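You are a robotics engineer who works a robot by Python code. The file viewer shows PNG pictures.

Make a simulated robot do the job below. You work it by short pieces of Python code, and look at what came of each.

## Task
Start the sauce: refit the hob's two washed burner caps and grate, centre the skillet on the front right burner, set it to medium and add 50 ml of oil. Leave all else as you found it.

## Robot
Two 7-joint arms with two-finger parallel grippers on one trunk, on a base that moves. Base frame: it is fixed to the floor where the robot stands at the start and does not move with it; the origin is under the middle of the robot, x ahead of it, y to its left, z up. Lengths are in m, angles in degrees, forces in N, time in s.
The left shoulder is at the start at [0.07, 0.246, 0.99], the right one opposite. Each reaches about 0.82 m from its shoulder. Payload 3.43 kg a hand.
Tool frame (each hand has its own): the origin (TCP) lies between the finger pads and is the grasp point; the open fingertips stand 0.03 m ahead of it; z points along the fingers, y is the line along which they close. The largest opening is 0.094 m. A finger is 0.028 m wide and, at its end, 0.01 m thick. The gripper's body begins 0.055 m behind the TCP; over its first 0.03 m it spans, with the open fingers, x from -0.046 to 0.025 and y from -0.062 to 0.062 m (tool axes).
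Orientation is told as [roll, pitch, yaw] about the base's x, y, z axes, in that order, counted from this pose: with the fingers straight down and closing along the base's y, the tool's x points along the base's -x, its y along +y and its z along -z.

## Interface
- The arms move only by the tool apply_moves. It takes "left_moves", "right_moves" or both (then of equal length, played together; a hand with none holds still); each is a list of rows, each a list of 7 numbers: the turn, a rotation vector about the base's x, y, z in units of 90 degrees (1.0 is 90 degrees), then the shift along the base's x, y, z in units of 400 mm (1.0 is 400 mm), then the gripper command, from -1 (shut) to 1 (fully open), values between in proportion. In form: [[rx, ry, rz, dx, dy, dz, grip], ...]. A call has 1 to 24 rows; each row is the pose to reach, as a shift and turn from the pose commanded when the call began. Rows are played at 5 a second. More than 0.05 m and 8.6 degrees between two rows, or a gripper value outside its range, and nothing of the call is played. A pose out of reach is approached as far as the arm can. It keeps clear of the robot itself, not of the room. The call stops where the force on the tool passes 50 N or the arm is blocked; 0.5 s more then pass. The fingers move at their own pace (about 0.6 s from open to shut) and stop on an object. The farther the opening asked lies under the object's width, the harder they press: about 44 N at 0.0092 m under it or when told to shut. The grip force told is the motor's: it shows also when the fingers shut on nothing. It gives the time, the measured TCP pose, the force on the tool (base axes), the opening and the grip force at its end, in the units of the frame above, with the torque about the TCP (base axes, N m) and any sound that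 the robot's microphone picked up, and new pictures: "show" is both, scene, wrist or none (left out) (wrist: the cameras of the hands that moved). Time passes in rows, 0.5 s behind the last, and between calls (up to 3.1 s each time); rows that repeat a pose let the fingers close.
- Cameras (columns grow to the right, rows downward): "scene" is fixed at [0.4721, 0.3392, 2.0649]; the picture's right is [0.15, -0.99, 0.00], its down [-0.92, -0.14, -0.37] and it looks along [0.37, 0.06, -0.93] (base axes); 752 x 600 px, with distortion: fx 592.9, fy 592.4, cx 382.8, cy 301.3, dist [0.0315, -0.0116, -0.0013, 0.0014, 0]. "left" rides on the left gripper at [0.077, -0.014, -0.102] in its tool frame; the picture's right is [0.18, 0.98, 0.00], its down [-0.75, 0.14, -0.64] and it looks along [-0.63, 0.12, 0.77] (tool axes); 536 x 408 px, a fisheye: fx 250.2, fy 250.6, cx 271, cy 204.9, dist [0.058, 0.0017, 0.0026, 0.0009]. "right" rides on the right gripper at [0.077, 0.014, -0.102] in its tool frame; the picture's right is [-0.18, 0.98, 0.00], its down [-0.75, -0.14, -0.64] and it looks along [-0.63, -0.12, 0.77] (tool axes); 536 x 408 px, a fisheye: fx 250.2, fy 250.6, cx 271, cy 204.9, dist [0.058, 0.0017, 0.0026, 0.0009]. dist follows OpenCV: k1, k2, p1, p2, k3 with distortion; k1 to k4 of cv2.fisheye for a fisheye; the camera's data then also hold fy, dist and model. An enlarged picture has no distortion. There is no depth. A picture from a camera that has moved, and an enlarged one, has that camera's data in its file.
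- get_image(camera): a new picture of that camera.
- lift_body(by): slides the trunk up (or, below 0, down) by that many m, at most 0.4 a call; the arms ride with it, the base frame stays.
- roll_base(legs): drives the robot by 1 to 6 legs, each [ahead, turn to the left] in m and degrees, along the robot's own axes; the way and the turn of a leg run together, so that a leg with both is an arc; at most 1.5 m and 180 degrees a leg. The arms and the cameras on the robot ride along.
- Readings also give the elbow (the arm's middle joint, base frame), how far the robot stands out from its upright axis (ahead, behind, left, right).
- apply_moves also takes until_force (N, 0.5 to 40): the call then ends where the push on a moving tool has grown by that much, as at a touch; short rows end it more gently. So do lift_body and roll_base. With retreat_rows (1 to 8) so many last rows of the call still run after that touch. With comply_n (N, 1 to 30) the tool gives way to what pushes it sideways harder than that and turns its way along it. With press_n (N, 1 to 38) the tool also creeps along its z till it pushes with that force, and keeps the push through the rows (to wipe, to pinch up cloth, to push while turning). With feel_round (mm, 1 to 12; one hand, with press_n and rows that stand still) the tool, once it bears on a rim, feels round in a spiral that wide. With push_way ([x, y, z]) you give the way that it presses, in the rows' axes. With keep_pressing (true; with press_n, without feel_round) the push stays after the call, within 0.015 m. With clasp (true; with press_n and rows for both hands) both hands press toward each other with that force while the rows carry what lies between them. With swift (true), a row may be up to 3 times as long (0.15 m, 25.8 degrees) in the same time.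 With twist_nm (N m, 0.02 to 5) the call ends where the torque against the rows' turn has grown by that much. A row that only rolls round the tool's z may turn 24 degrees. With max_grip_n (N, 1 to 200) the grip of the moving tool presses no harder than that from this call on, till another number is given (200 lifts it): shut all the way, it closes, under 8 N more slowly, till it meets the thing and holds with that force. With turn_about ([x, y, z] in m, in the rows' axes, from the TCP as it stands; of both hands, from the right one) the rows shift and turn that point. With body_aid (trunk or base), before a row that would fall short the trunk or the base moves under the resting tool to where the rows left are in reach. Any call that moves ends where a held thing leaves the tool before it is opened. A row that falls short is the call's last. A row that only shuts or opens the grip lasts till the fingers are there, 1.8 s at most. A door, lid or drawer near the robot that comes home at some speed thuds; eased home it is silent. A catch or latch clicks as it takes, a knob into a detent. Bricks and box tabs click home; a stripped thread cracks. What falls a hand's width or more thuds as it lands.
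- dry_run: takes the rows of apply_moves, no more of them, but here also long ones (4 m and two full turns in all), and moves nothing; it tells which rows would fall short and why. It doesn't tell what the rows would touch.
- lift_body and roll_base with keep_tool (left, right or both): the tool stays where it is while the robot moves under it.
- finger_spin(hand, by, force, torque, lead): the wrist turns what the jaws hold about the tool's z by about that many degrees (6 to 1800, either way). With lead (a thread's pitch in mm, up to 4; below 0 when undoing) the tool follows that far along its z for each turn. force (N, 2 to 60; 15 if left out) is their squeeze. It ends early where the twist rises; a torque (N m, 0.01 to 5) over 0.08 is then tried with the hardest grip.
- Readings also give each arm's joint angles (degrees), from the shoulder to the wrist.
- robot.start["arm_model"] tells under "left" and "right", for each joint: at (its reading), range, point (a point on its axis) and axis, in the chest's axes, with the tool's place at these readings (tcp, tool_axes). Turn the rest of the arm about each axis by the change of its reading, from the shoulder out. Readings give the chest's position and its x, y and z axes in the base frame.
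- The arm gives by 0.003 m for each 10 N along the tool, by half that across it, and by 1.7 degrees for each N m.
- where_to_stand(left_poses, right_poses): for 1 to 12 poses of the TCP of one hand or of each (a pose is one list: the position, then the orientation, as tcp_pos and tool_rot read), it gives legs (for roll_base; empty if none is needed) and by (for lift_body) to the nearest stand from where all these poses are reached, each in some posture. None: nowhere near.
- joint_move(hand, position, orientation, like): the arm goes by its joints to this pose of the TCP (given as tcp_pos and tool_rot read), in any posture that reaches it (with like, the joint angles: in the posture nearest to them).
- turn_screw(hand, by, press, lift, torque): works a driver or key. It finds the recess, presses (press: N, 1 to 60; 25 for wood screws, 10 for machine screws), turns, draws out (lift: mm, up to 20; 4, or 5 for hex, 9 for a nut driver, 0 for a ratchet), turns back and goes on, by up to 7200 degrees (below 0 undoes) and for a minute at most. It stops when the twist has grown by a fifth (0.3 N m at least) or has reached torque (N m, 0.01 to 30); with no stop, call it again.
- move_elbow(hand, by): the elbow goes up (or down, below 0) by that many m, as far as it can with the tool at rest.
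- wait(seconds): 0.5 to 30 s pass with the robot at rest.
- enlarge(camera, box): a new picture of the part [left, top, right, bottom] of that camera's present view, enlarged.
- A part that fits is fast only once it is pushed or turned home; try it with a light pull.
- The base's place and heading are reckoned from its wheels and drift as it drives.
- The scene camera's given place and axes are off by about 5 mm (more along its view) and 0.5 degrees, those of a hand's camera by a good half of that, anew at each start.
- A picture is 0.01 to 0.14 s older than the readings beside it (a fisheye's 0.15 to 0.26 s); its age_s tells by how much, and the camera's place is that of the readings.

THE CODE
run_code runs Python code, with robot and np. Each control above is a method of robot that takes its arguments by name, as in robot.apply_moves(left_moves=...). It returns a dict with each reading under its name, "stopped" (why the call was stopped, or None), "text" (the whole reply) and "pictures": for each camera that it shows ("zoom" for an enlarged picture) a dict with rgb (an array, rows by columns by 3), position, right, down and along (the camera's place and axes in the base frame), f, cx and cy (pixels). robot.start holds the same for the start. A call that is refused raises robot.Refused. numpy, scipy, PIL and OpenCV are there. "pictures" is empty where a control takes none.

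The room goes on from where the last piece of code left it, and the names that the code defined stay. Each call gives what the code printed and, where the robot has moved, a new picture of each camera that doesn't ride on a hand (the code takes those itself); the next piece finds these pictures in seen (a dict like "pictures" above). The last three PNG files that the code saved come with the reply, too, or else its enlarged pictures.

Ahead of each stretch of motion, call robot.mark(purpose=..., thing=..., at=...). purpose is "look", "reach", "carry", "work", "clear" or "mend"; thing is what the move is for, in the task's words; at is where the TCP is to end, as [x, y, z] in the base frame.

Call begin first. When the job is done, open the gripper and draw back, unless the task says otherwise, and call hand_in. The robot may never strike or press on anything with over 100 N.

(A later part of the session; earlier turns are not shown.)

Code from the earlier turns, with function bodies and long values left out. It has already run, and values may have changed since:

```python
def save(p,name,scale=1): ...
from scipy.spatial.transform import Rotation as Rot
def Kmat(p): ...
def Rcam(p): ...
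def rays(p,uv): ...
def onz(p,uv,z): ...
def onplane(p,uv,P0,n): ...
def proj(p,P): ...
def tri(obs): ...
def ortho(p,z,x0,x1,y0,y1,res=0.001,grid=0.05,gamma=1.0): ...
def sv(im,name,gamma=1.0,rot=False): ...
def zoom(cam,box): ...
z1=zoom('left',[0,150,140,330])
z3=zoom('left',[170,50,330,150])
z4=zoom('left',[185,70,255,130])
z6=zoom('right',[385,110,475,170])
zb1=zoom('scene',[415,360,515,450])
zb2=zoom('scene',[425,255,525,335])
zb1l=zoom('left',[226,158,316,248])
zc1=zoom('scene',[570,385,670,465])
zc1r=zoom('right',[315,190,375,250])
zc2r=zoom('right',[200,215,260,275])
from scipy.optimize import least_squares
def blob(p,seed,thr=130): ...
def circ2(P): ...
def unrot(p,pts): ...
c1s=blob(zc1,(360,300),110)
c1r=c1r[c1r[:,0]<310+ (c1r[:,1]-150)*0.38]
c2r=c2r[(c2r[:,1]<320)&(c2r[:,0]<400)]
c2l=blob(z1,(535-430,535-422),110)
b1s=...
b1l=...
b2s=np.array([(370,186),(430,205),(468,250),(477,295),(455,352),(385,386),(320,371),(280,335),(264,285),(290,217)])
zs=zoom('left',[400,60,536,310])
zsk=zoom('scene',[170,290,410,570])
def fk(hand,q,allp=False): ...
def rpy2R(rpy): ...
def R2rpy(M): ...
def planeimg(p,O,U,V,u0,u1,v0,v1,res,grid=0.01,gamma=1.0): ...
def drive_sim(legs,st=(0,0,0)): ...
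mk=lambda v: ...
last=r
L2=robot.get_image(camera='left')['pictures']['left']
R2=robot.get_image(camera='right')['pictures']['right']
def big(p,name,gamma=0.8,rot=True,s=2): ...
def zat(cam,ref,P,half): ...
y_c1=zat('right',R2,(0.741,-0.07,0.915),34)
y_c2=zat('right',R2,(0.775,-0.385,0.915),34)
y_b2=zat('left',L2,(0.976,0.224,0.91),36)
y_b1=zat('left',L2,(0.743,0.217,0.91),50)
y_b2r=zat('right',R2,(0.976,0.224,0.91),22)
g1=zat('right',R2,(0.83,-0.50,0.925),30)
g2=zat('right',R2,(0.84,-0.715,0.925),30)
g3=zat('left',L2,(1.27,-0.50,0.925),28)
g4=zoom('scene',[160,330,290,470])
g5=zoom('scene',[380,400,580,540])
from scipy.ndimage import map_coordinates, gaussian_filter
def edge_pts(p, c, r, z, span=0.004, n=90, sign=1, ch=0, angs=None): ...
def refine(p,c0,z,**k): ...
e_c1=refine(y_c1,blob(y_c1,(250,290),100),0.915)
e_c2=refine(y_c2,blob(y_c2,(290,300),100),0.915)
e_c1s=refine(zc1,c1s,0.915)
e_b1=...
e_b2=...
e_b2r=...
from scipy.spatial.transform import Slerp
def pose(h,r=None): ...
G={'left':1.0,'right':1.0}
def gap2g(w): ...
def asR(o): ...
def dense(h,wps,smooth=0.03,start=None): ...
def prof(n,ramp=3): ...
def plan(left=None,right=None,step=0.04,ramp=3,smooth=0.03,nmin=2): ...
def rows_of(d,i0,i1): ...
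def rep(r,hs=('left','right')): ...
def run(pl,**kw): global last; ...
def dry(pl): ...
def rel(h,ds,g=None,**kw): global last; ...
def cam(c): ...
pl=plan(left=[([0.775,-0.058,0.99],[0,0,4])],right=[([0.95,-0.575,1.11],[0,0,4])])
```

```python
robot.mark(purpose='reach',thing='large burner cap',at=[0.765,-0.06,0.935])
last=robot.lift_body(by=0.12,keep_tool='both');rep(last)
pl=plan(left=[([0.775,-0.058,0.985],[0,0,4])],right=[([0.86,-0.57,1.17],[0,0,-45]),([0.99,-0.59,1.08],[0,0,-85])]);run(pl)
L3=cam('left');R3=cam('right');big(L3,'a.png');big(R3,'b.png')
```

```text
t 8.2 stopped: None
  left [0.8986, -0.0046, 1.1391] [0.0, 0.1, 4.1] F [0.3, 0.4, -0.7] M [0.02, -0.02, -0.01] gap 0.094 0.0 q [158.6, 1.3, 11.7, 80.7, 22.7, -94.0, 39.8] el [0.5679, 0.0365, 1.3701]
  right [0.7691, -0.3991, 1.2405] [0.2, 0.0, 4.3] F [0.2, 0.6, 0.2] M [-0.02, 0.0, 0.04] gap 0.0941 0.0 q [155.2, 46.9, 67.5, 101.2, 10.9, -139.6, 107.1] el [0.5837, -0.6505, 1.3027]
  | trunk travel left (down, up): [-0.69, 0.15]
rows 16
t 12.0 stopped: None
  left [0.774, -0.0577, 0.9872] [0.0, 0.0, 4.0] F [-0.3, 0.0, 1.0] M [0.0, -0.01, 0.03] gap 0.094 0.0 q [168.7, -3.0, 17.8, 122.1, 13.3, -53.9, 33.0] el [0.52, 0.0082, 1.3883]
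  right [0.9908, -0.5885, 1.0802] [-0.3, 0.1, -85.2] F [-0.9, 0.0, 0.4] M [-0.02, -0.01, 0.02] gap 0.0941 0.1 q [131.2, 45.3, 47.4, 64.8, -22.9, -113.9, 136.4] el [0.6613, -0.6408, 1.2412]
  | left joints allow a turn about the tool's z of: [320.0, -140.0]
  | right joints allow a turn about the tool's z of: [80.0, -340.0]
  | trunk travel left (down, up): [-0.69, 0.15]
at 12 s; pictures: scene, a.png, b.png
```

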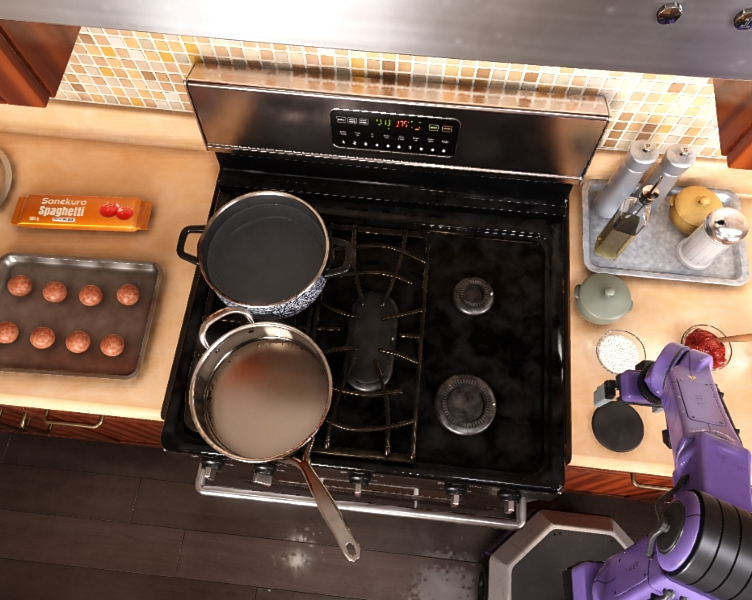

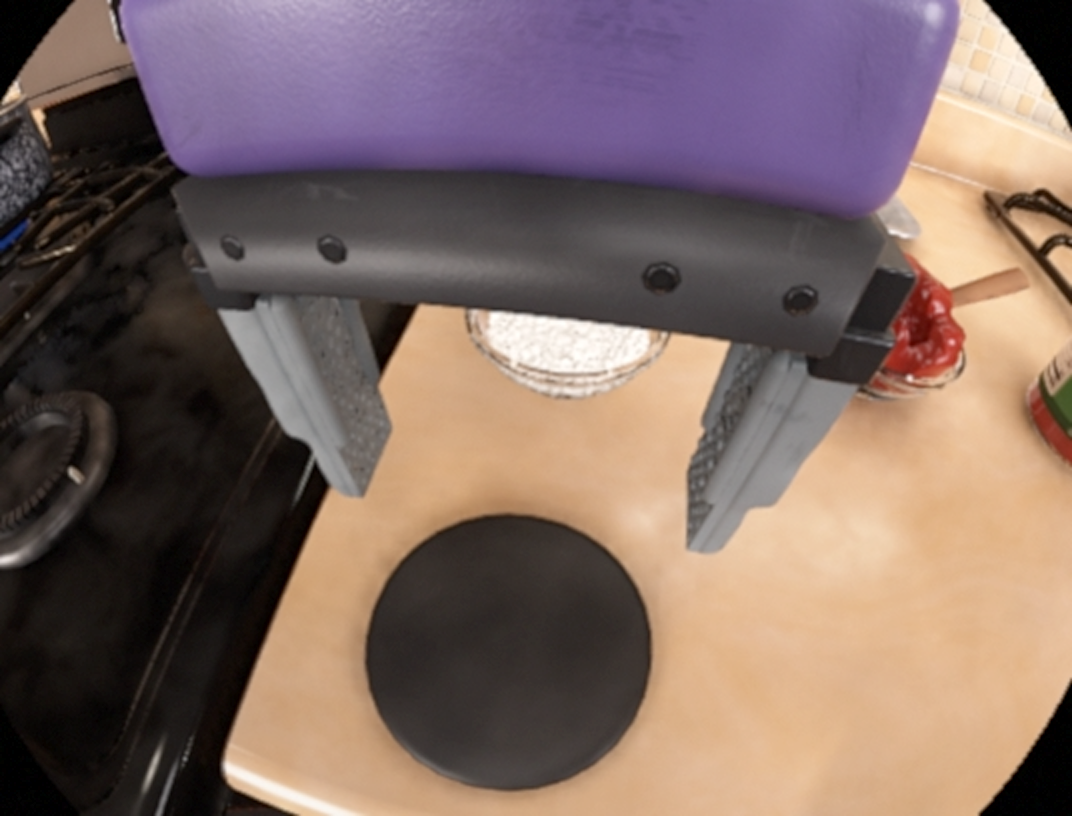

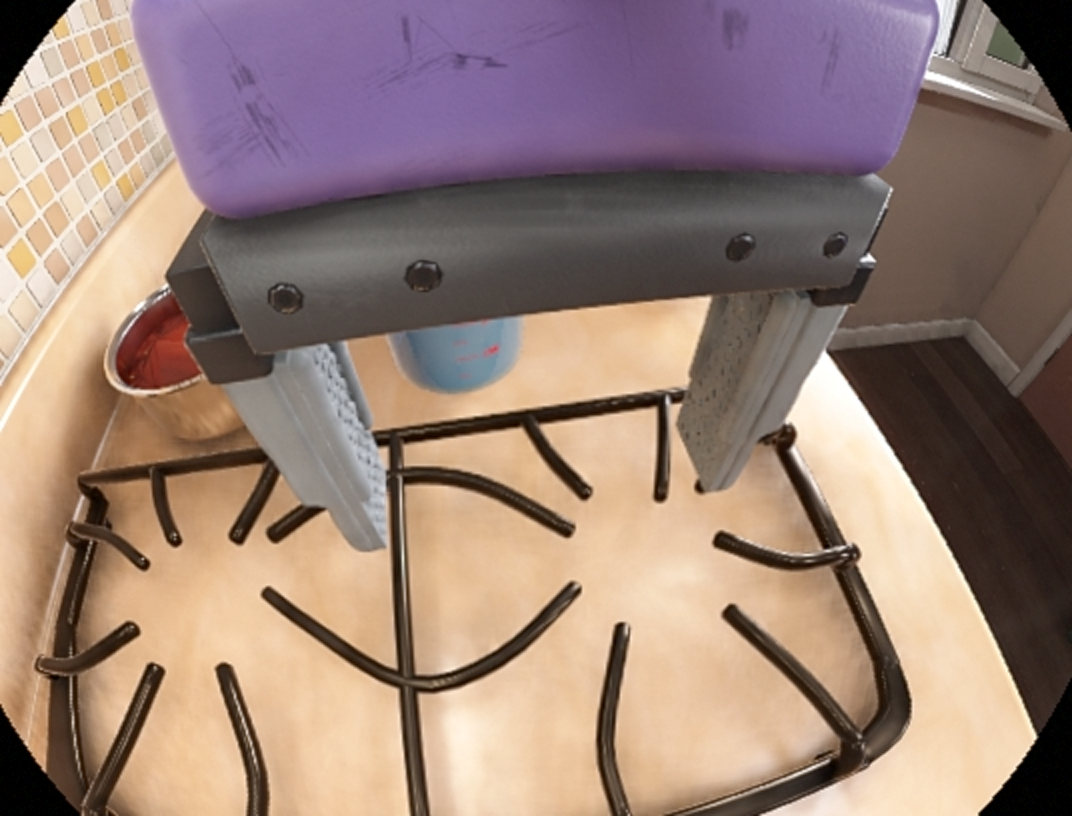

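```python
x_c1=zat('left',L3,(0.738,-0.062,0.915),82);x_b1=zat('left',L3,(0.73,0.2,0.915),50)
x_f1=zoom('left',[160,115,230,185]);x_f2=zoom('left',[320,140,390,210])
x_rf1=zoom('right',[315,115,385,185]);x_rf2=zoom('right',[150,145,220,215])
pose3={h:pose(h) for h in ('left','right')}
sv(np.hstack([x_c1['rgb'],x_b1['rgb']]),'a.png',0.55)
sv(np.vstack([np.hstack([x_f1['rgb'],x_f2['rgb']]),np.hstack([x_rf1['rgb'],x_rf2['rgb']])]),'b.png',1.0)
x_s=zoom('scene',[575,360,675,460]);sv(x_s,'c.png',0.7)
e3_c1=edge_pts(x_c1,(0.738,-0.062),0.049,0.915,span=0.012);c,_=circ2(onz(x_c1,e3_c1,0.915));e3_c1=edge_pts(x_c1,c[:2],c[2],0.915,span=0.003)
for z in (0.91,0.915,0.92): print(z,circ2(onz(x_c1,e3_c1,z)))
for h,p in (('left',L3),('right',R3)):
    P,A=pose3[h];print(A.T@(p['position']-P),A.T@p['along'])
```

```text
0.91 (array([ 0.7387, -0.0585,  0.0518]), np.float64(0.00015545344349593773))
0.915 (array([ 0.7376, -0.059 ,  0.0503]), np.float64(0.00015133512090226633))
0.92 (array([ 0.7365, -0.0595,  0.0489]), np.float64(0.00014720440991762562))
[ 0.0762 -0.0139 -0.1032] [-0.6311  0.1192  0.7666]
[ 0.077   0.0158 -0.1006] [-0.63   -0.1178  0.7675]
at 12 s; pictures: a.png, b.png, c.png
```

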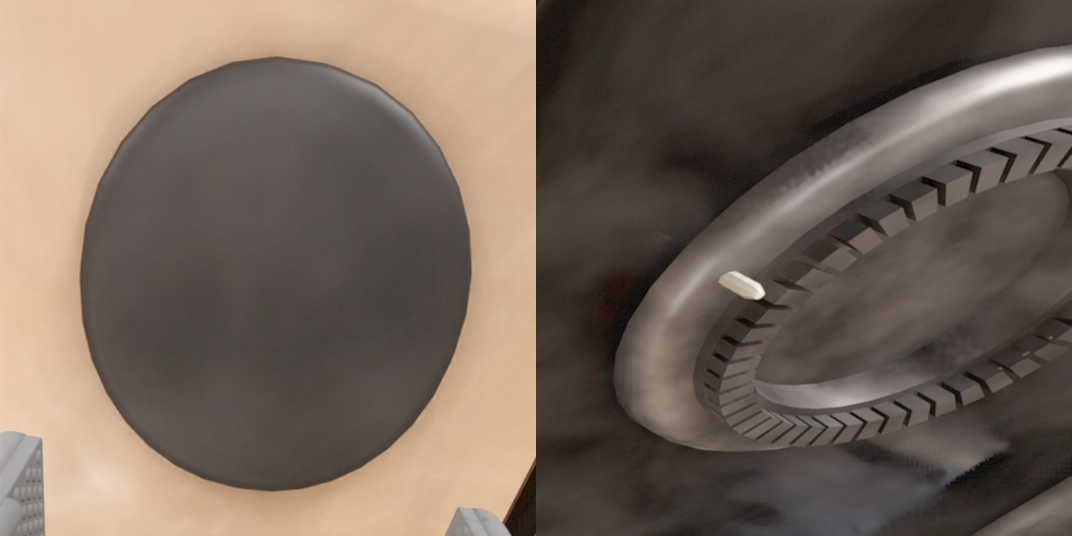

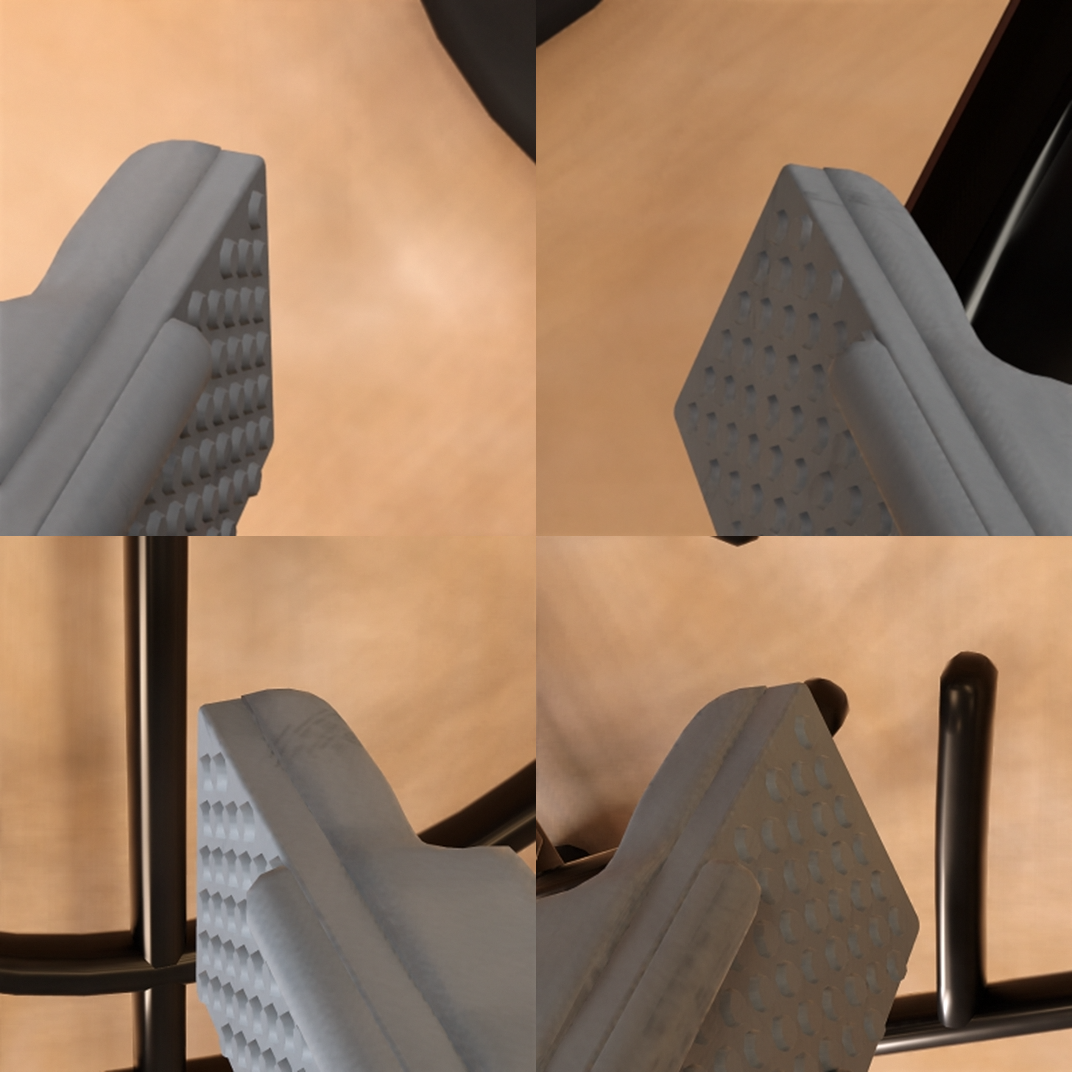

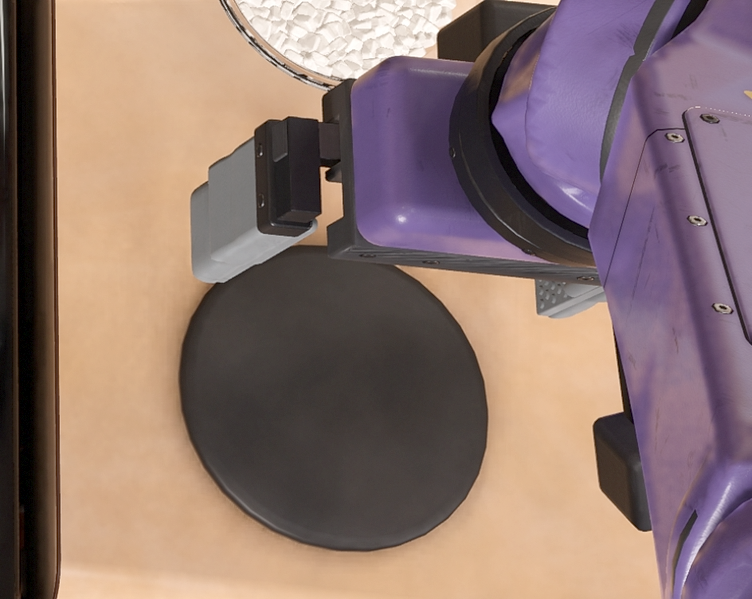

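```python
MOUNT={'left':(np.array([0.077,-0.014,-0.102]),None),'right':(np.array([0.077,0.014,-0.102]),None)}
def mountR(sgn):
    M=np.array([[-sgn*0.1848,0.9828,0],[-0.7541,-sgn*0.1418,-0.6412],[-0.6302,-sgn*0.1185,0.7673]]).T;u,s,vt=np.linalg.svd(M);return u@vt
MOUNT={'left':(np.array([0.077,-0.0144,-0.102]),mountR(-1)),'right':(np.array([0.077,0.0144,-0.102]),mountR(1))}
def toolfrom(p,h):
    A=Rcam(p)@MOUNT[h][1].T;return p['position']-A@MOUNT[h][0],A
OBS=[] # (pic,cam,view,stand,kind,name,data)
def sub(c,n=16): c=np.array(c,float); return c[np.linspace(0,len(c)-1,min(n,len(c))).astype(int)]
OBS+=[(zc1,'scene',None,None,'cap','c1',sub(e_c1s)),(zc1r,'right','R1',0,'cap','c1',sub(c1r)),(zc2r,'right','R1',0,'cap','c2',sub(c2r)),(z1,'left','L1',0,'cap','c2',sub(c2l)),
(y_c1,'right','R2',1,'cap','c1',sub(e_c1)),(y_c2,'right','R2',1,'cap','c2',sub(e_c2)),(x_c1,'left','L3',1,'cap','c1',sub(e3_c1)),
(zb1,'scene',None,None,'circ','b1',b1s),(zb2,'scene',None,None,'circ','b2',b2s),(zb1l,'left','L1',0,'circ','b1',b1l),(y_b1,'left','L2',1,'circ','b1',e_b1),(y_b2,'left','L2',1,'circ','b2',e_b2),(y_b2r,'right','R2',1,'circ','b2',e_b2r),
(y_b2,'left','L2',1,'pt','i2',[(743-536,251)]),(y_b2r,'right','R2',1,'pt','i2',[(1298-1072,277)]),(zb2,'scene',None,None,'pt','i2',[(503,285)]),
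(y_b1,'left','L2',1,'pt','i1',[(131,373)]),(zb1,'scene',None,None,'pt','i1',[(571,290)]),(zb1l,'left','L1',0,'pt','i1',[(91,308)]),(x_b1,'left','L3',1,'pt','i1',[(762-536,295)]),
(z4,'left','L1',0,'pt','k1',unrot(z4,[(261,355)])),(z6,'right','R1',0,'pt','k1',unrot(z6,[(371,267)])),(g5,'scene',None,None,'pt','k1',[(492,452)]),
(z3,'left','L1',0,'pt','k2',unrot(z3,[(142,266)])),(z6,'right','R1',0,'pt','k2',unrot(z6,[(151,315)])),(g5,'scene',None,None,'pt','k2',[(284,429)]),
(zsk,'scene',None,None,'pt','hole',[(506,555)]),(zs,'left','L1',0,'pt','hole',unrot(zs,[(219,414)])),
(x_f1,'left',None,1,'fing',(1,-1),[(265,153)]),(x_f1,'left',None,1,'fing',(-1,-1),[(274,446)]),(x_f2,'left',None,1,'fing',(1,1),[(787-536,161)]),(x_f2,'left',None,1,'fing',(-1,1),[(673-536,412)]),
(x_rf1,'right',None,1,'fing',(1,1),[(200,701-536)]),(x_rf1,'right',None,1,'fing',(-1,1),[(196,993-536)]),(x_rf2,'right',None,1,'fing',(1,-1),[(805-536,679-536)]),(x_rf2,'right',None,1,'fing',(-1,-1),[(920-536,929-536)]),
(x_s,'scene',None,None,'sfing',(L3,'left','L3',1,1,-1),[(536,316)])]
PAR={'scene':(np.zeros(6),np.r_[[np.radians(.5)]*3,.005,.005,.01]),'left':(np.zeros(6),np.r_[[np.radians(.3)]*3,.002,.002,.004]),'right':(np.zeros(6),np.r_[[np.radians(.3)]*3,.002,.002,.004]),
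'st0':(np.zeros(3),np.r_[.015,.015,.02]),'c1':(np.r_[.738,-.06,.918,.049],None),'c2':(np.r_[.78,-.378,.918,.031],None),'b1':(np.r_[.73,.225,.915,.047],None),'b2':(np.r_[.96,.24,.915,.03],None),
'i1':(np.r_[.735,.17,.915],None),'i2':(np.r_[.965,.2,.915],None),'k1':(np.r_[.55,.11,.85],None),'k2':(np.r_[.55,.21,.85],None),'hole':(np.r_[.44,.39,1.05],None),
'fing':(np.zeros(3),np.r_[.0005,.002,.0007]),'rho':(np.zeros(1),np.r_[.001])}
for v in ('L1','L2','L3','R1','R2','R3'):PAR[v]=(np.zeros(6),np.r_[[np.radians(.1)]*3,[.0008]*3])
REF=1
def standT(X,st):
    if st is None or st==REF: return np.eye(3),np.zeros(3)
    s=X['st%d'%st];Rz=Rot.from_rotvec([0,0,s[2]]).as_matrix();c=np.array([0.38,-0.22,0]);return Rz,c-Rz@c+[s[0],s[1],0]
def corr(p,c,view=None,st=None,X=None,mount=True):
    X=X or SOL;q=dict(p);Rc=Rcam(p);o=np.array(p['position'],float)
    if view: Rc=Rot.from_rotvec(X[view][:3]).as_matrix()@Rc;o=o+X[view][3:]
    if mount: o=o+Rc@X[c][3:];Rc=Rc@Rot.from_rotvec(X[c][:3]).as_matrix()
    Rz,t=standT(X,st);Rc=Rz@Rc;o=Rz@o+t
    q.update(position=o,right=Rc[:,0],down=Rc[:,1],along=Rc[:,2]);return q
def perp(q,uv,P,sig0=0.0002,siga=0.0008):
    d=rays(q,uv)[0];v=P-q['position'];return np.cross(d,v)/(sig0+siga*np.linalg.norm(v))
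def resid(X,verbose=False):
    out=[]
    for p,c,view,st,kind,nm,dat in OBS:
        q=corr(p,c,view,st,X)
        if kind in('cap','circ'):
            f=X[nm];P=onz(q,dat,f[2]);d=rays(q,dat);v=P[:,:2]-f[:2];rr=np.linalg.norm(v,axis=1);u=v/rr[:,None]
            ca=np.abs(d[:,2])/np.hypot(d[:,2],(d[:,:2]*u).sum(1));rho=0.0025+X['rho'][0] if kind=='cap' else 0
            e=((rr-(f[3]-rho))*ca-rho)/(0.0005 if kind=='cap' else 0.0008)
        elif kind=='pt': e=perp(q,dat,X[nm])
        elif kind=='fing':
            P,A=toolfrom(corr(p,c,view,st,X,False),c);fg=np.array([.014,.0485,.03])+X['fing'];e=perp(q,dat,P+A@(fg*[nm[0],nm[1],1]),0.0001)
        elif kind=='sfing':
            P,A=toolfrom(corr(nm[0],nm[1],nm[2],nm[3],X,False),nm[1]);fg=np.array([.014,.0485,.03])+X['fing'];e=perp(q,dat,P+A@(fg*[nm[4],nm[5],1]))
        out.append(e)
        if verbose: print(c,view,kind,nm if kind!='sfing' else '',round(float(np.sqrt((e**2).mean())),2),end=' | ')
    for k,(x0,s) in PAR.items():
        if s is not None: out.append(X[k]/s)
    out.append([(X['b1'][2]-X['b2'][2])/0.002,(X['c1'][2]-X['c2'][2])/0.001])
    return np.concatenate(out)
def solve(show=None):
    global SOL
    ks=list(PAR);sz=np.cumsum([0]+[len(PAR[k][0]) for k in ks]);un=lambda x:{k:x[sz[i]:sz[i+1]] for i,k in enumerate(ks)}
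    o=least_squares(lambda x:resid(un(x)),np.concatenate([PAR[k][0] for k in ks]),x_scale=0.001,loss='soft_l1',f_scale=2,max_nfev=25);SOL=un(o.x)
    sd=un(np.sqrt(np.diag(np.linalg.inv(o.jac.T@o.jac))))
    for k in ks:
        PAR[k]=(SOL[k].copy(),PAR[k][1])
        if show is None or k in show: print(k,SOL[k],'+-',sd[k])
    print('cost',o.cost)
solve();resid(SOL,True);
```

```text
scene [-0.0105 -0.0081 -0.0165 -0.0013 -0.0003  0.0105] +- [0.0033 0.0038 0.0022 0.0042 0.004  0.0038]
left [-0.0018 -0.0032  0.0084 -0.0006 -0.0005  0.0015] +- [0.0028 0.0023 0.0017 0.0004 0.0007 0.002 ]
right [ 0.0002  0.001   0.0002  0.0041 -0.0011 -0.0002] +- [0.0023 0.0021 0.0016 0.0004 0.0006 0.002 ]
st0 [0.0054 0.0016 0.0098] +- [0.0015 0.0014 0.0023]
c1 [ 0.7377 -0.061   0.9195  0.0483] +- [0.0012 0.0008 0.0022 0.0002]
c2 [ 0.7781 -0.3732  0.92    0.0309] +- [0.0014 0.0008 0.0023 0.0001]
b1 [0.7322 0.2249 0.9197 0.0468] +- [0.0014 0.0013 0.0023 0.0002]
b2 [0.9611 0.2363 0.9202 0.0297] +- [0.0017 0.0015 0.0024 0.0002]
i1 [0.7391 0.172  0.9211] +- [0.0014 0.0012 0.0023]
i2 [0.9667 0.2004 0.9213] +- [0.0018 0.0017 0.0027]
k1 [0.557  0.1101 0.8551] +- [0.0015 0.0012 0.0027]
k2 [0.5494 0.2145 0.8558] +- [0.0016 0.0014 0.0029]
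hole [0.4438 0.3877 1.0528] +- [0.0019 0.002  0.0025]
fing [ 0.0002 -0.     -0.0002] +- [0.0002 0.0007 0.0007]
rho [0.0006] +- [0.0003]
L1 [ 0.0012 -0.0001 -0.0011 -0.0003  0.0001 -0.    ] +- [0.0016 0.0016 0.0016 0.0007 0.0008 0.0007]
L2 [-0.0001  0.0007  0.0005 -0.0005  0.0006  0.    ] +- [0.0016 0.0016 0.0017 0.0007 0.0007 0.0007]
L3 [-0.0011 -0.0005 -0.0002  0.0005 -0.0009 -0.0004] +- [0.0017 0.0017 0.0016 0.0007 0.0007 0.0007]
R1 [-0.0009 -0.0007  0.0006  0.0003 -0.0001  0.0003] +- [0.0016 0.0016 0.0015 0.0007 0.0008 0.0007]
R2 [ 0.0009  0.0002 -0.0013 -0.      0.0002  0.0001] +- [0.0015 0.0016 0.0016 0.0007 0.0007 0.0007]
R3 [0. 0. 0. 0. 0. 0.] +- [0.0017 0.0017 0.0017 0.0008 0.0008 0.0008]
cost 65.57186562881625
scene None cap c1 0.38 | right R1 cap c1 0.49 | right R1 cap c2 0.48 | left L1 cap c2 2.0 | right R2 cap c1 0.64 | right R2 cap c2 0.39 | left L3 cap c1 0.39 | scene None circ b1 0.74 | scene None circ b2 0.3 | left L1 circ b1 0.72 | left L2 circ b1 1.87 | left L2 circ b2 0.59 | right R2 circ b2 0.37 | left L2 pt i2 0.08 | right R2 pt i2 0.1 | scene None pt i2 0.2 | left L2 pt i1 0.2 | scene None pt i1 0.31 | left L1 pt i1 0.21 | left L3 pt i1 0.16 | left L1 pt k1 0.11 | right R1 pt k1 0.09 | scene None pt k1 0.29 | left L1 pt k2 0.13 | right R1 pt k2 0.1 | scene None pt k2 0.28 | scene None pt hole 0.13 | left L1 pt hole 0.05 | left None fing (1, -1) 0.06 | left None fing (-1, -1) 0.1 | left None fing (1, 1) 0.38 | left None fing (-1, 1) 0.53 | right None fing (1, 1) 0.59 | right None fing (-1, 1) 0.8 | right None fing (1, -1) 0.46 | right None fing (-1, -1) 0.47 | scene None sfing  0.41 |
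at 12 s; pictures: none, as the robot has not moved
```

```python
Pn,An=toolfrom(corr(L3,'left','L3',1,None,False),'left');print(Pn,R2rpy(An))
tg=SOL['c1'][:2]+0.034*np.array([np.cos(np.radians(4)),np.sin(np.radians(4))]);d=tg-Pn[:2];print(d)
robot.mark(purpose='reach',thing='large burner cap',at=[float(tg[0]),float(tg[1]),0.944])
zs_=[-0.012,-0.024,-0.032]+list(-0.032-0.0015*np.arange(1,15))
r=rel('left',[(d[0],d[1],z) for z in zs_],until_force=3)
L4=cam('left');x4=zoom('left',[140,20,400,240]);sv(x4,'a.png',0.7,True)
sv(zoom('scene',[575,360,675,460]),'b.png',0.7)
```

```text
[ 0.7755 -0.0581  0.9881] [-0.0605 -0.0916  4.0462]
[-0.0039 -0.0005]
t 15.8 stopped: stopped in row 13 (left hand): the force on the tool changed by as much as was asked; the commanded pose now lies on the row's line, as far along as the tool got
  left [0.7697, -0.0581, 0.9444] [0.0, 0.0, 4.0] F [1.0, -0.9, 0.7] M [-0.04, 0.0, -0.04] gap 0.094 0.0 q [163.3, -5.0, 17.6, 124.2, 11.0, -44.7, 30.4] el [0.5439, 0.0007, 1.3781]
  | left joints allow a turn about the tool's z of: [310.0, -60.0]
  | trunk travel left (down, up): [-0.69, 0.15]
  | stopped in row 13 (left hand): the force on the tool changed by as much as was asked; the commanded pose now lies on the row's line, as far along as the tool got
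at 16 s; pictures: scene, a.png, b.png
```

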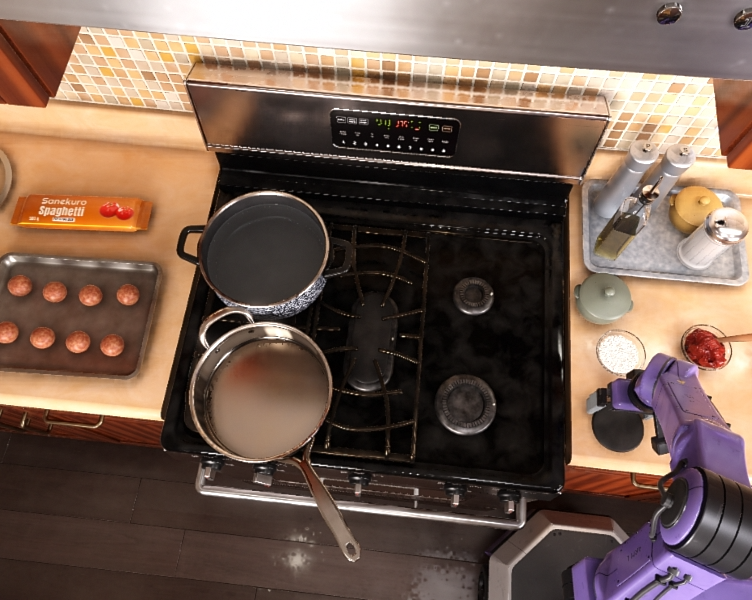

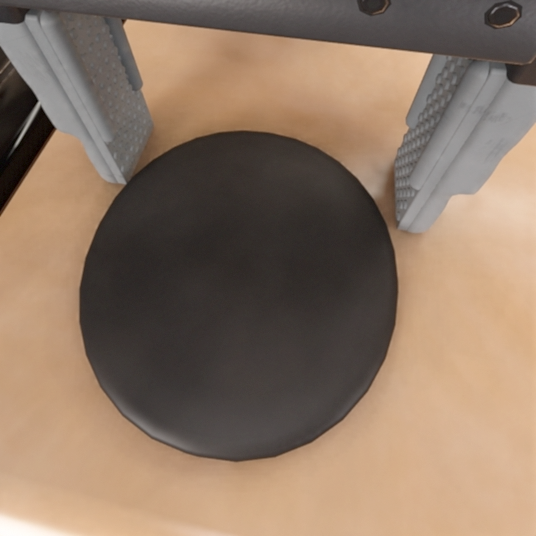

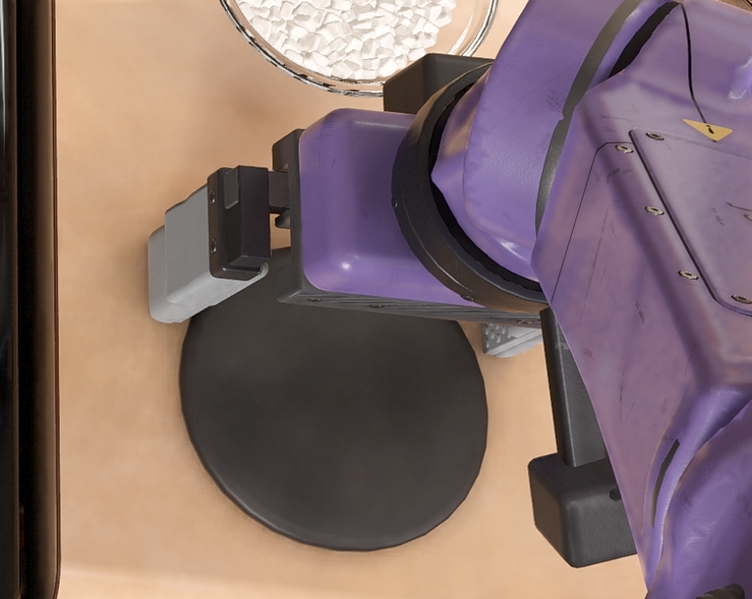

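```python
def capfit(p,h,c0,r,z,span=0.008,angs=None,sign=1,fitz=True):
    q=corr(p,h);e=edge_pts(q,c0,r,z,span=span,angs=angs,sign=sign);c,_=circ2(onz(q,e,z));e=edge_pts(q,c[:2],c[2],z,span=0.003,angs=angs,sign=sign)
    def f(x):
        P=onz(q,e,x[2]);d=rays(q,e);v=P[:,:2]-x[:2];rr=np.linalg.norm(v,axis=1);u=v/rr[:,None]
        ca=np.abs(d[:,2])/np.hypot(d[:,2],(d[:,:2]*u).sum(1));return (rr-(r-.003))*ca-.003
    o=least_squares(f,[c[0],c[1],z],loss='soft_l1',f_scale=0.0003);return o.x,np.median(np.abs(o.fun)),e
c,res,e4=capfit(x4,'left',SOL['c1'][:2],0.0483,0.9195);Pn,An=toolfrom(x4,'left');print(c,res,Pn,An.T@(c-Pn))
OBS.append((x4,'left','L4',1,'cap','c1',sub(e4)));PAR['L4']=(np.zeros(6),np.r_[[np.radians(.1)]*3,[.0008]*3])
ct=An.T@(c-Pn)
dv=An@np.array([ct[0]-0.021,ct[1],0]);print(dv)
rows=[[0,0,0,dv[0]*f/0.4,dv[1]*f/0.4,0.0006/0.4,1.0] for f in (0.15,0.4,0.65,0.85,1.0)]+[[0,0,0,dv[0]/0.4,dv[1]/0.4,0.0006/0.4,-1.0]]
last=robot.apply_moves(left_moves=[[float(x) for x in w] for w in rows],max_grip_n=25);G['left']=-1.0;rep(last,('left',))
x5=zoom('left',[140,20,400,240]);sv(x5,'a.png',0.7,True)
c,res,_=capfit(x5,'left',SOL['c1'][:2],0.0483,0.9195);Pn,An=toolfrom(x5,'left');print(c,res,Pn,An.T@(c-Pn))
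```

```text
[ 0.7382 -0.0602  0.9196] 0.00012708634812456801 [ 0.772  -0.0587  0.9445] [0.0339 0.0009 0.0249]
[-0.0129 -0.     -0.    ]
t 17.7 stopped: None
  left [0.7582, -0.0588, 0.9442] [0.0, 0.0, 4.0] F [-1.2, -0.7, 2.2] M [-0.15, 0.04, -0.06] gap 0.0929 25.2 q [165.2, -4.7, 18.2, 126.9, 10.9, -43.6, 30.4] el [0.5345, 0.0005, 1.3765]
  | left joints allow a turn about the tool's z of: [310.0, -60.0]
  | trunk travel left (down, up): [-0.69, 0.15]
[ 0.7373 -0.0598  0.919 ] 0.00011458694545557653 [ 0.7595 -0.0578  0.9439] [ 0.0224 -0.0005  0.0248]
at 18 s; pictures: scene, a.png
```

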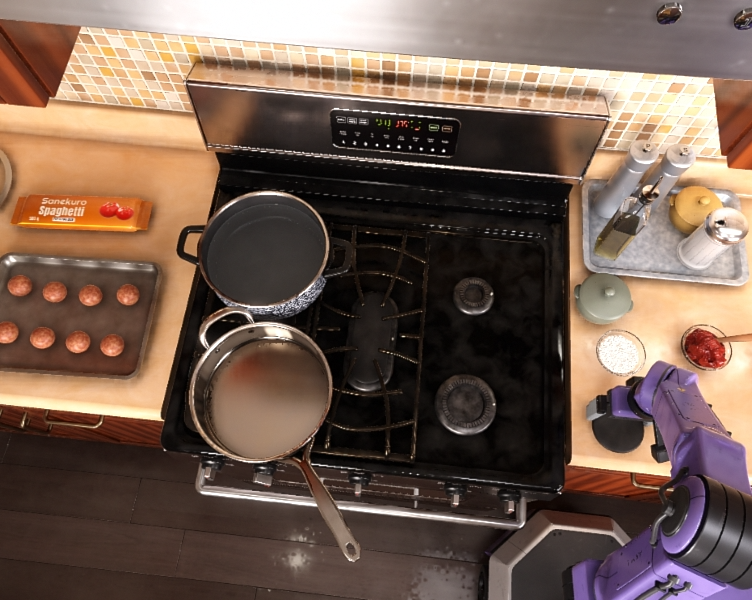

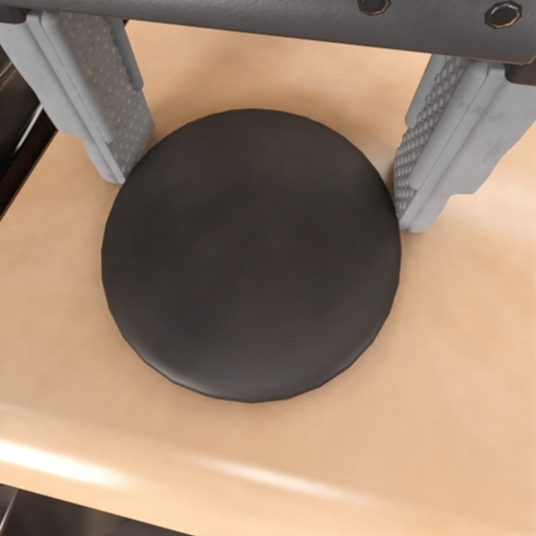

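```python
def intool(p,h):
    q=corr(p,h);P,A=toolfrom(p,h);q.update(position=A.T@(q['position']-P),right=A.T@q['right'],down=A.T@q['down'],along=A.T@q['along']);return q
def cap5(q,e,r,c0,n0=(0,0,1)):
    d=rays(q,e);o=q['position']
    def f(x):
        n=Rot.from_rotvec([x[3],x[4],0]).apply(n0);t=((x[:3]-o)@n)/(d@n);v=o+d*t[:,None]-x[:3];rr=np.linalg.norm(v,axis=1);u=v/rr[:,None]
        ca=np.abs(d@n)/np.hypot(d@n,(d*u).sum(1));return (rr-(r-.003))*ca-.003
    s=least_squares(f,np.r_[c0,0,0],loss='soft_l1',f_scale=0.0003,x_scale=[.001]*3+[.01]*2);return s.x[:3],np.degrees(s.x[3:]),np.median(np.abs(s.fun))
def held(p,h,c0,r,span=0.006,**k):
    q=intool(p,h);e=edge_pts(q,c0[:2],r,c0[2],span=span,**k);return cap5(q,e,r,c0)
print(held(x5,'left',[0.0224,0,0.0248],0.0483))
robot.mark(purpose='carry',thing='large burner cap',at=[0.751,0.238,0.949])
r=rel('left',[(0,0,0.003),(0,0,0.009),(0,0,0.016),(0,0,0.02)])
x6=zoom('left',[140,20,400,240]);sv(x6,'a.png',0.7,True);print(held(x6,'left',[0.0224,0,0.0248],0.0483))
```

```text
(array([ 0.0224, -0.0005,  0.0247]), array([0.1606, 0.2884]), np.float64(0.0001282674288454514))
t 18.9 stopped: None
  left [0.7565, -0.0582, 0.9651] [-0.1, -0.1, 4.2] F [0.6, 0.0, -1.9] M [-0.01, -0.04, -0.03] gap 0.0926 23.8 q [168.4, -3.6, 18.4, 126.7, 12.0, -47.8, 31.6] el [0.5236, 0.0038, 1.3844]
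  | left joints allow a turn about the tool's z of: [320.0, -140.0]
  | trunk travel left (down, up): [-0.69, 0.15]
(array([ 0.0237, -0.0003,  0.0279]), array([  1.2343, -18.9725]), np.float64(0.00012149911501724352))
at 19 s; pictures: scene, a.png
```

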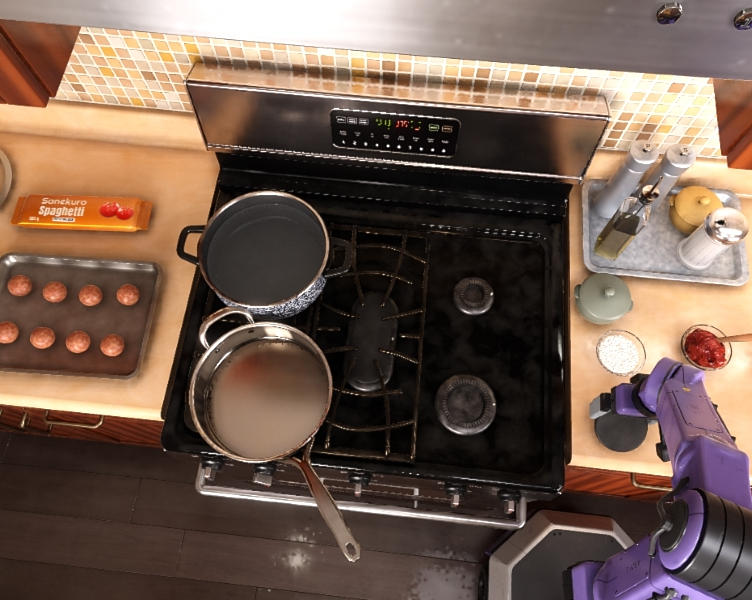

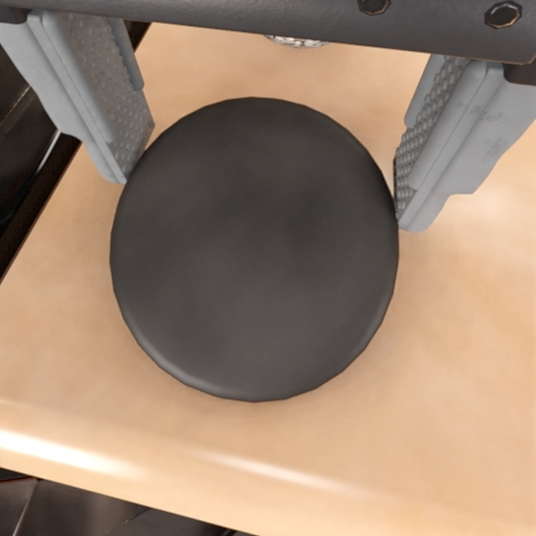

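```python
rr=robot.get_image(camera='left');print(rr['text'])
x7=zoom('left',[140,20,400,240]);sv(x7,'a.png',0.7,True);print(held(x7,'left',[0.0224,0,0.0248],0.0483,span=0.009))
sv(zoom('scene',[575,370,675,470]),'b.png',0.7)
sv(np.hstack([zoom('left',[160,110,230,180])['rgb'][::-1,::-1],zoom('left',[320,130,390,200])['rgb'][::-1,::-1]]),'c.png',0.6)
```

```text
taken
(array([ 0.0235, -0.0006,  0.028 ]), array([  0.243 , -18.2131]), np.float64(0.00014946363599781308))
at 19 s; pictures: a.png, b.png, c.png
```

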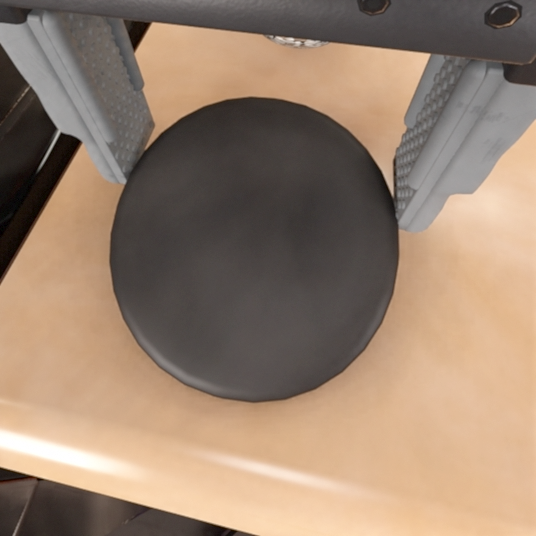

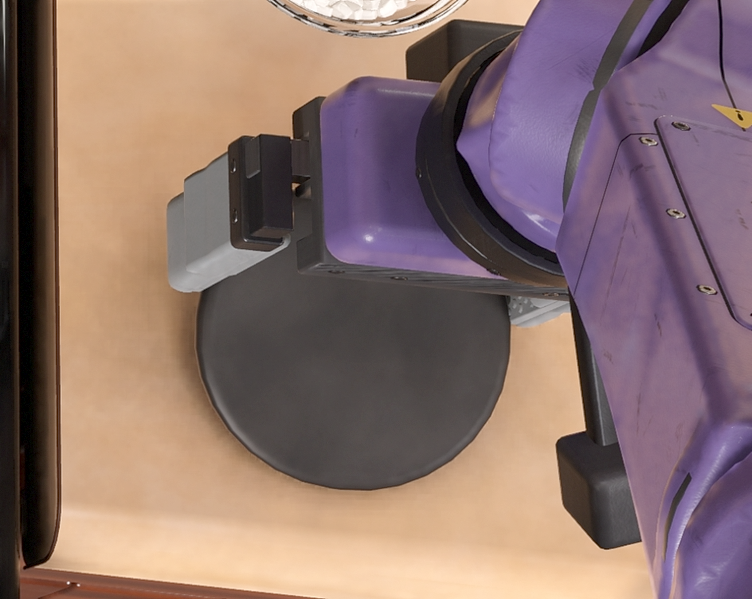

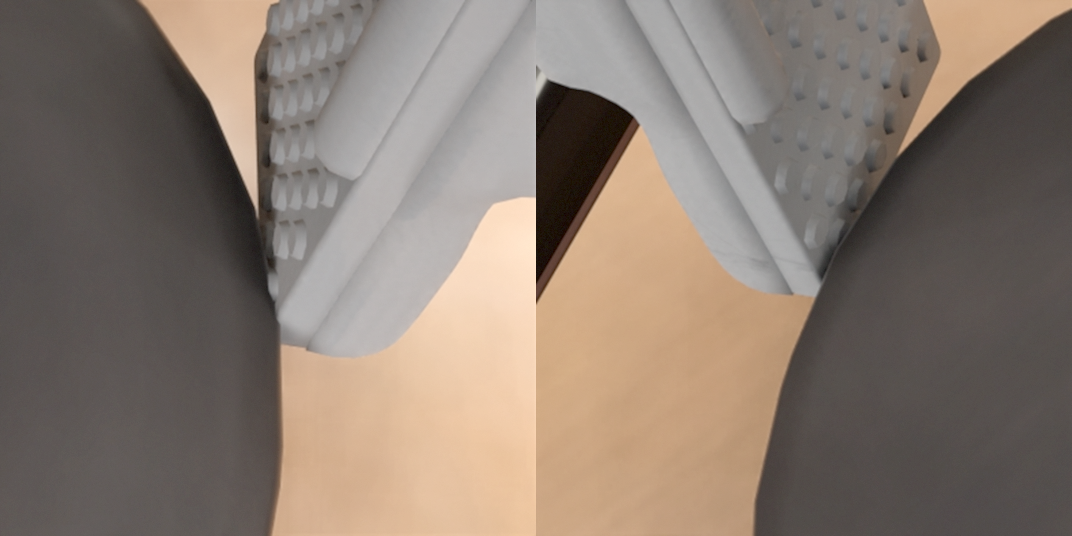

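```python
r=rel('left',[(0,0,0),(0,0,0.002),(0,0,0.005),(0,0,0.008)],g=gap2g(0.082),max_grip_n=200)
x8=zoom('left',[140,20,400,240]);sv(x8,'a.png',0.7,True)
def held2(p,h,c0,r,seed=None,thr=95):
    q=intool(p,h);s=proj(q,c0).astype(int) if seed is None else seed;e=sub(blob(q,s,thr),120);return cap5(q,e,r,np.array(c0))
for p in (x5,x7,x8):print(held(p,'left',[0.0224,0,0.0248],0.0483,span=0.012))
```

```text
t 20.3 stopped: None
  left [0.7579, -0.0576, 0.9719] [-0.1, -0.2, 4.2] F [-0.4, 0.2, -1.6] M [0.01, -0.05, -0.01] gap 0.0922 41.3 q [169.4, -3.3, 18.5, 126.3, 12.4, -49.3, 32.1] el [0.5187, 0.0054, 1.3858]
  | left joints allow a turn about the tool's z of: [320.0, -140.0]
  | trunk travel left (down, up): [-0.69, 0.15]
(array([ 0.0224, -0.0006,  0.0246]), array([-0.0166,  0.4411]), np.float64(0.00012099164460862644))
(array([ 0.0236, -0.0005,  0.0279]), array([  0.6299, -18.337 ]), np.float64(0.00014672871352015403))
(array([ 0.0217, -0.0035,  0.0293]), array([-10.9311, -18.3849]), np.float64(0.00015399702772503463))
at 20 s; pictures: scene, a.png
```

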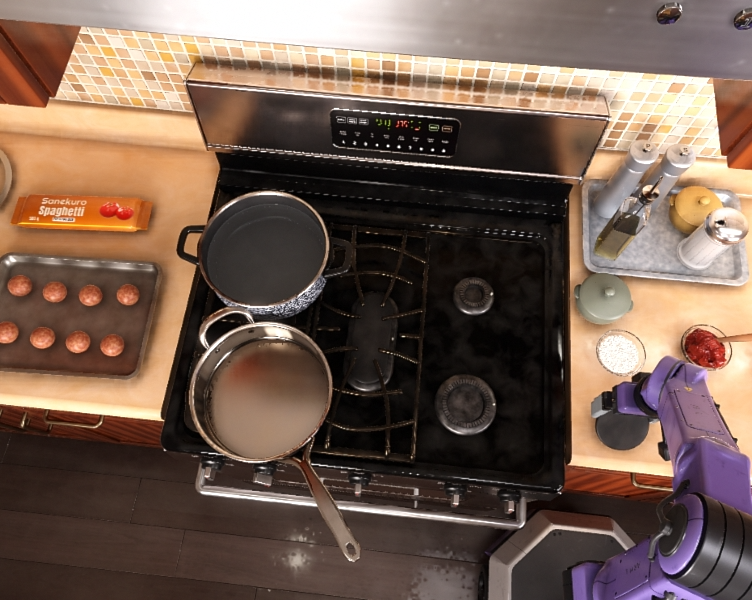

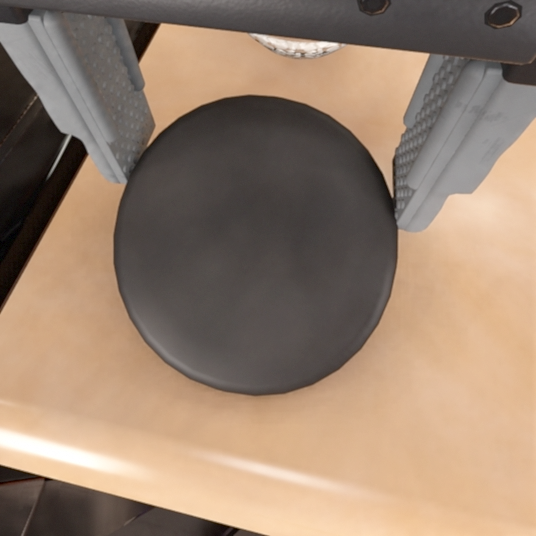

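```python
def ring_edges(q,c,n,r,span=0.004,N=90):
    n=np.array(n,float);a=np.cross(n,[0,1,0.]);a/=np.linalg.norm(a);b=np.cross(n,a)
    g=gaussian_filter(q['rgb'][...,0].astype(float),0.8);rs=np.linspace(r-span,r+span,81);out=[]
    for t in np.linspace(0,2*np.pi,N,endpoint=False):
        uv=proj(q,c+rs[:,None]*(np.cos(t)*a+np.sin(t)*b))
        if uv.min()<2 or uv[:,0].max()>g.shape[1]-3 or uv[:,1].max()>g.shape[0]-3: continue
        v=map_coordinates(g,[uv[:,1],uv[:,0]],order=1);d=np.gradient(gaussian_filter(v,1.5));i=d.argmax()
        col=q['rgb'][int(uv[-1,1]),int(uv[-1,0])].astype(int);ci=q['rgb'][int(uv[0,1]),int(uv[0,0])].astype(int)
        if 4<i<76 and col[0]-col[2]>40 and ci.max()<90: out.append(uv[i])
    return np.array(out)
def ringres(q,e,c,n,r):
    d=rays(q,e);o=q['position'];t=((c-o)@n)/(d@n);v=o+d*t[:,None]-c;rr=np.linalg.norm(v,axis=1);u=v/rr[:,None]
    ca=np.abs(d@n)/np.hypot(d@n,(d*u).sum(1));return (rr-(r-.003))*ca-.003
def held4(p,h,c0,r,t0=-20):
    q=intool(p,h);x=np.r_[c0,np.radians(t0)];nn=lambda x:Rot.from_rotvec([0,x[3],0]).apply([0,0,1])
    for sp in (0.01,0.003):
        e=ring_edges(q,x[:3],nn(x),r,sp);s=least_squares(lambda x:ringres(q,e,x[:3],nn(x),r),x,loss='soft_l1',f_scale=0.0003,x_scale=[.001]*3+[.01]);x=s.x
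    return x[:3],np.degrees(x[3]),np.median(np.abs(s.fun)),len(e)
for p in (x5,x7,x8):print(held4(p,'left',[0.023,0,0.027],0.0483))
xs8=zoom('scene',[575,370,675,470]);q=corr(xs8,'scene');Pn,An=toolfrom(x8,'left')
x=np.r_[Pn+An@[0.0235,0,0.029],np.radians(-22)];nn=lambda x:An@Rot.from_rotvec([0,x[3],0]).apply([0,0,1])
for sp in (0.008,0.003):
    e=ring_edges(q,x[:3],nn(x),0.0483,sp);z0=x[2];s=least_squares(lambda x:np.r_[ringres(q,e,x[:3],nn(x),0.0483),x[2]-z0],x,loss='soft_l1',f_scale=0.0003,x_scale=[.001]*3+[.01]);x=s.x
print(x[:3],np.degrees(x[3]),len(e));sv(xs8,'a.png',0.7)
```

```text
(array([ 0.0224, -0.0005,  0.0249]), np.float64(0.12432789989913681), np.float64(0.00011479531491769088), 77)
(array([ 0.0234, -0.0006,  0.0281]), np.float64(-17.966079532382125), np.float64(0.00013310637275295526), 79)
(array([ 0.0237, -0.0006,  0.0299]), np.float64(-26.466251299377333), np.float64(0.00013978216015279616), 79)
[ 0.736  -0.0609  0.942 ] -27.596882526114847 50
at 20 s; pictures: a.png
```

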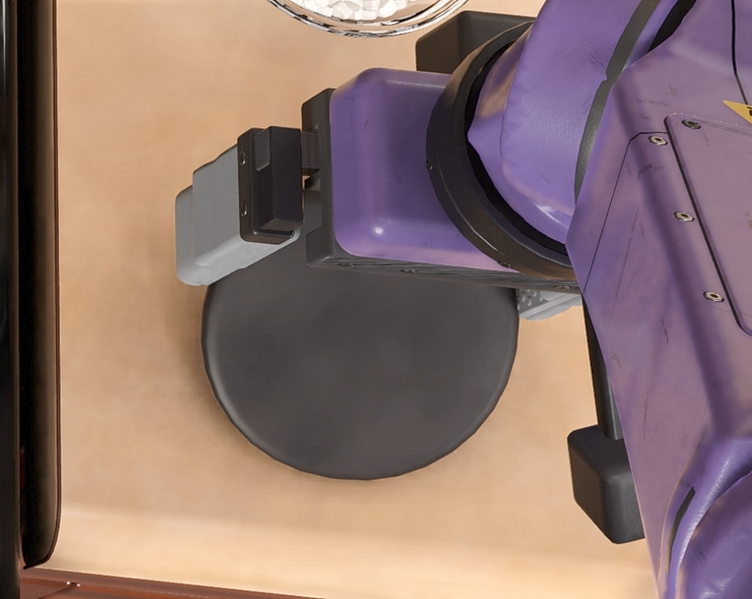

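```python
last=robot.wait(seconds=2);print(last['text'])
x9=zoom('left',[140,20,400,240]);print(held4(x9,'left',[0.023,0,0.029],0.0483))
```

```text
time_s: 22.3
left_tcp_pos: [0.758, -0.0576, 0.972]
left_tool_rot: [-0.1, -0.1, 4.2]
left_ft_force: [0.0, 0.0, -1.1]
left_mean force: [0.04, 0.06, -1.92]
left_moment: [0.0, 0.02, 0.04]
left_finger_gap: 0.0922
left_grasp_force: 41.6
left_joint angles: [169.3, -3.3, 18.5, 126.3, 12.4, -49.4, 32.1]
left_elbow: [0.5159, 0.0068, 1.389]
right_tcp_pos: [0.9908, -0.5887, 1.0804]
right_tool_rot: [-0.2, 0.1, -85.1]
right_ft_force: [-0.1, 0.1, -0.7]
right_mean force: [0.2, -0.14, 0.02]
right_moment: [-0.03, -0.02, 0.04]
right_finger_gap: 0.0941
right_grasp_force: 0.1
right_joint angles: [131.3, 45.4, 47.3, 64.9, -23.0, -113.9, 136.3]
right_elbow: [0.6642, -0.6433, 1.2414]
trunk travel left (down, up): [-0.69, 0.15]
robot x, y, heading: [0.3802, -0.2229, 4.1]
stands out: [0.643, 0.272, 0.309, 0.514]
chest position: [0.3831, -0.2256, 1.1092]
chest axes: [[0.9974, 0.0724, -0.0003], [-0.0724, 0.9974, 0.0001], [0.0003, -0.0001, 1.0]]
(array([ 0.0236, -0.0006,  0.0305]), np.float64(-28.600106865981545), np.float64(0.00015244909161678494), 78)
at 22 s; pictures: scene, 079_zoom.png
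```

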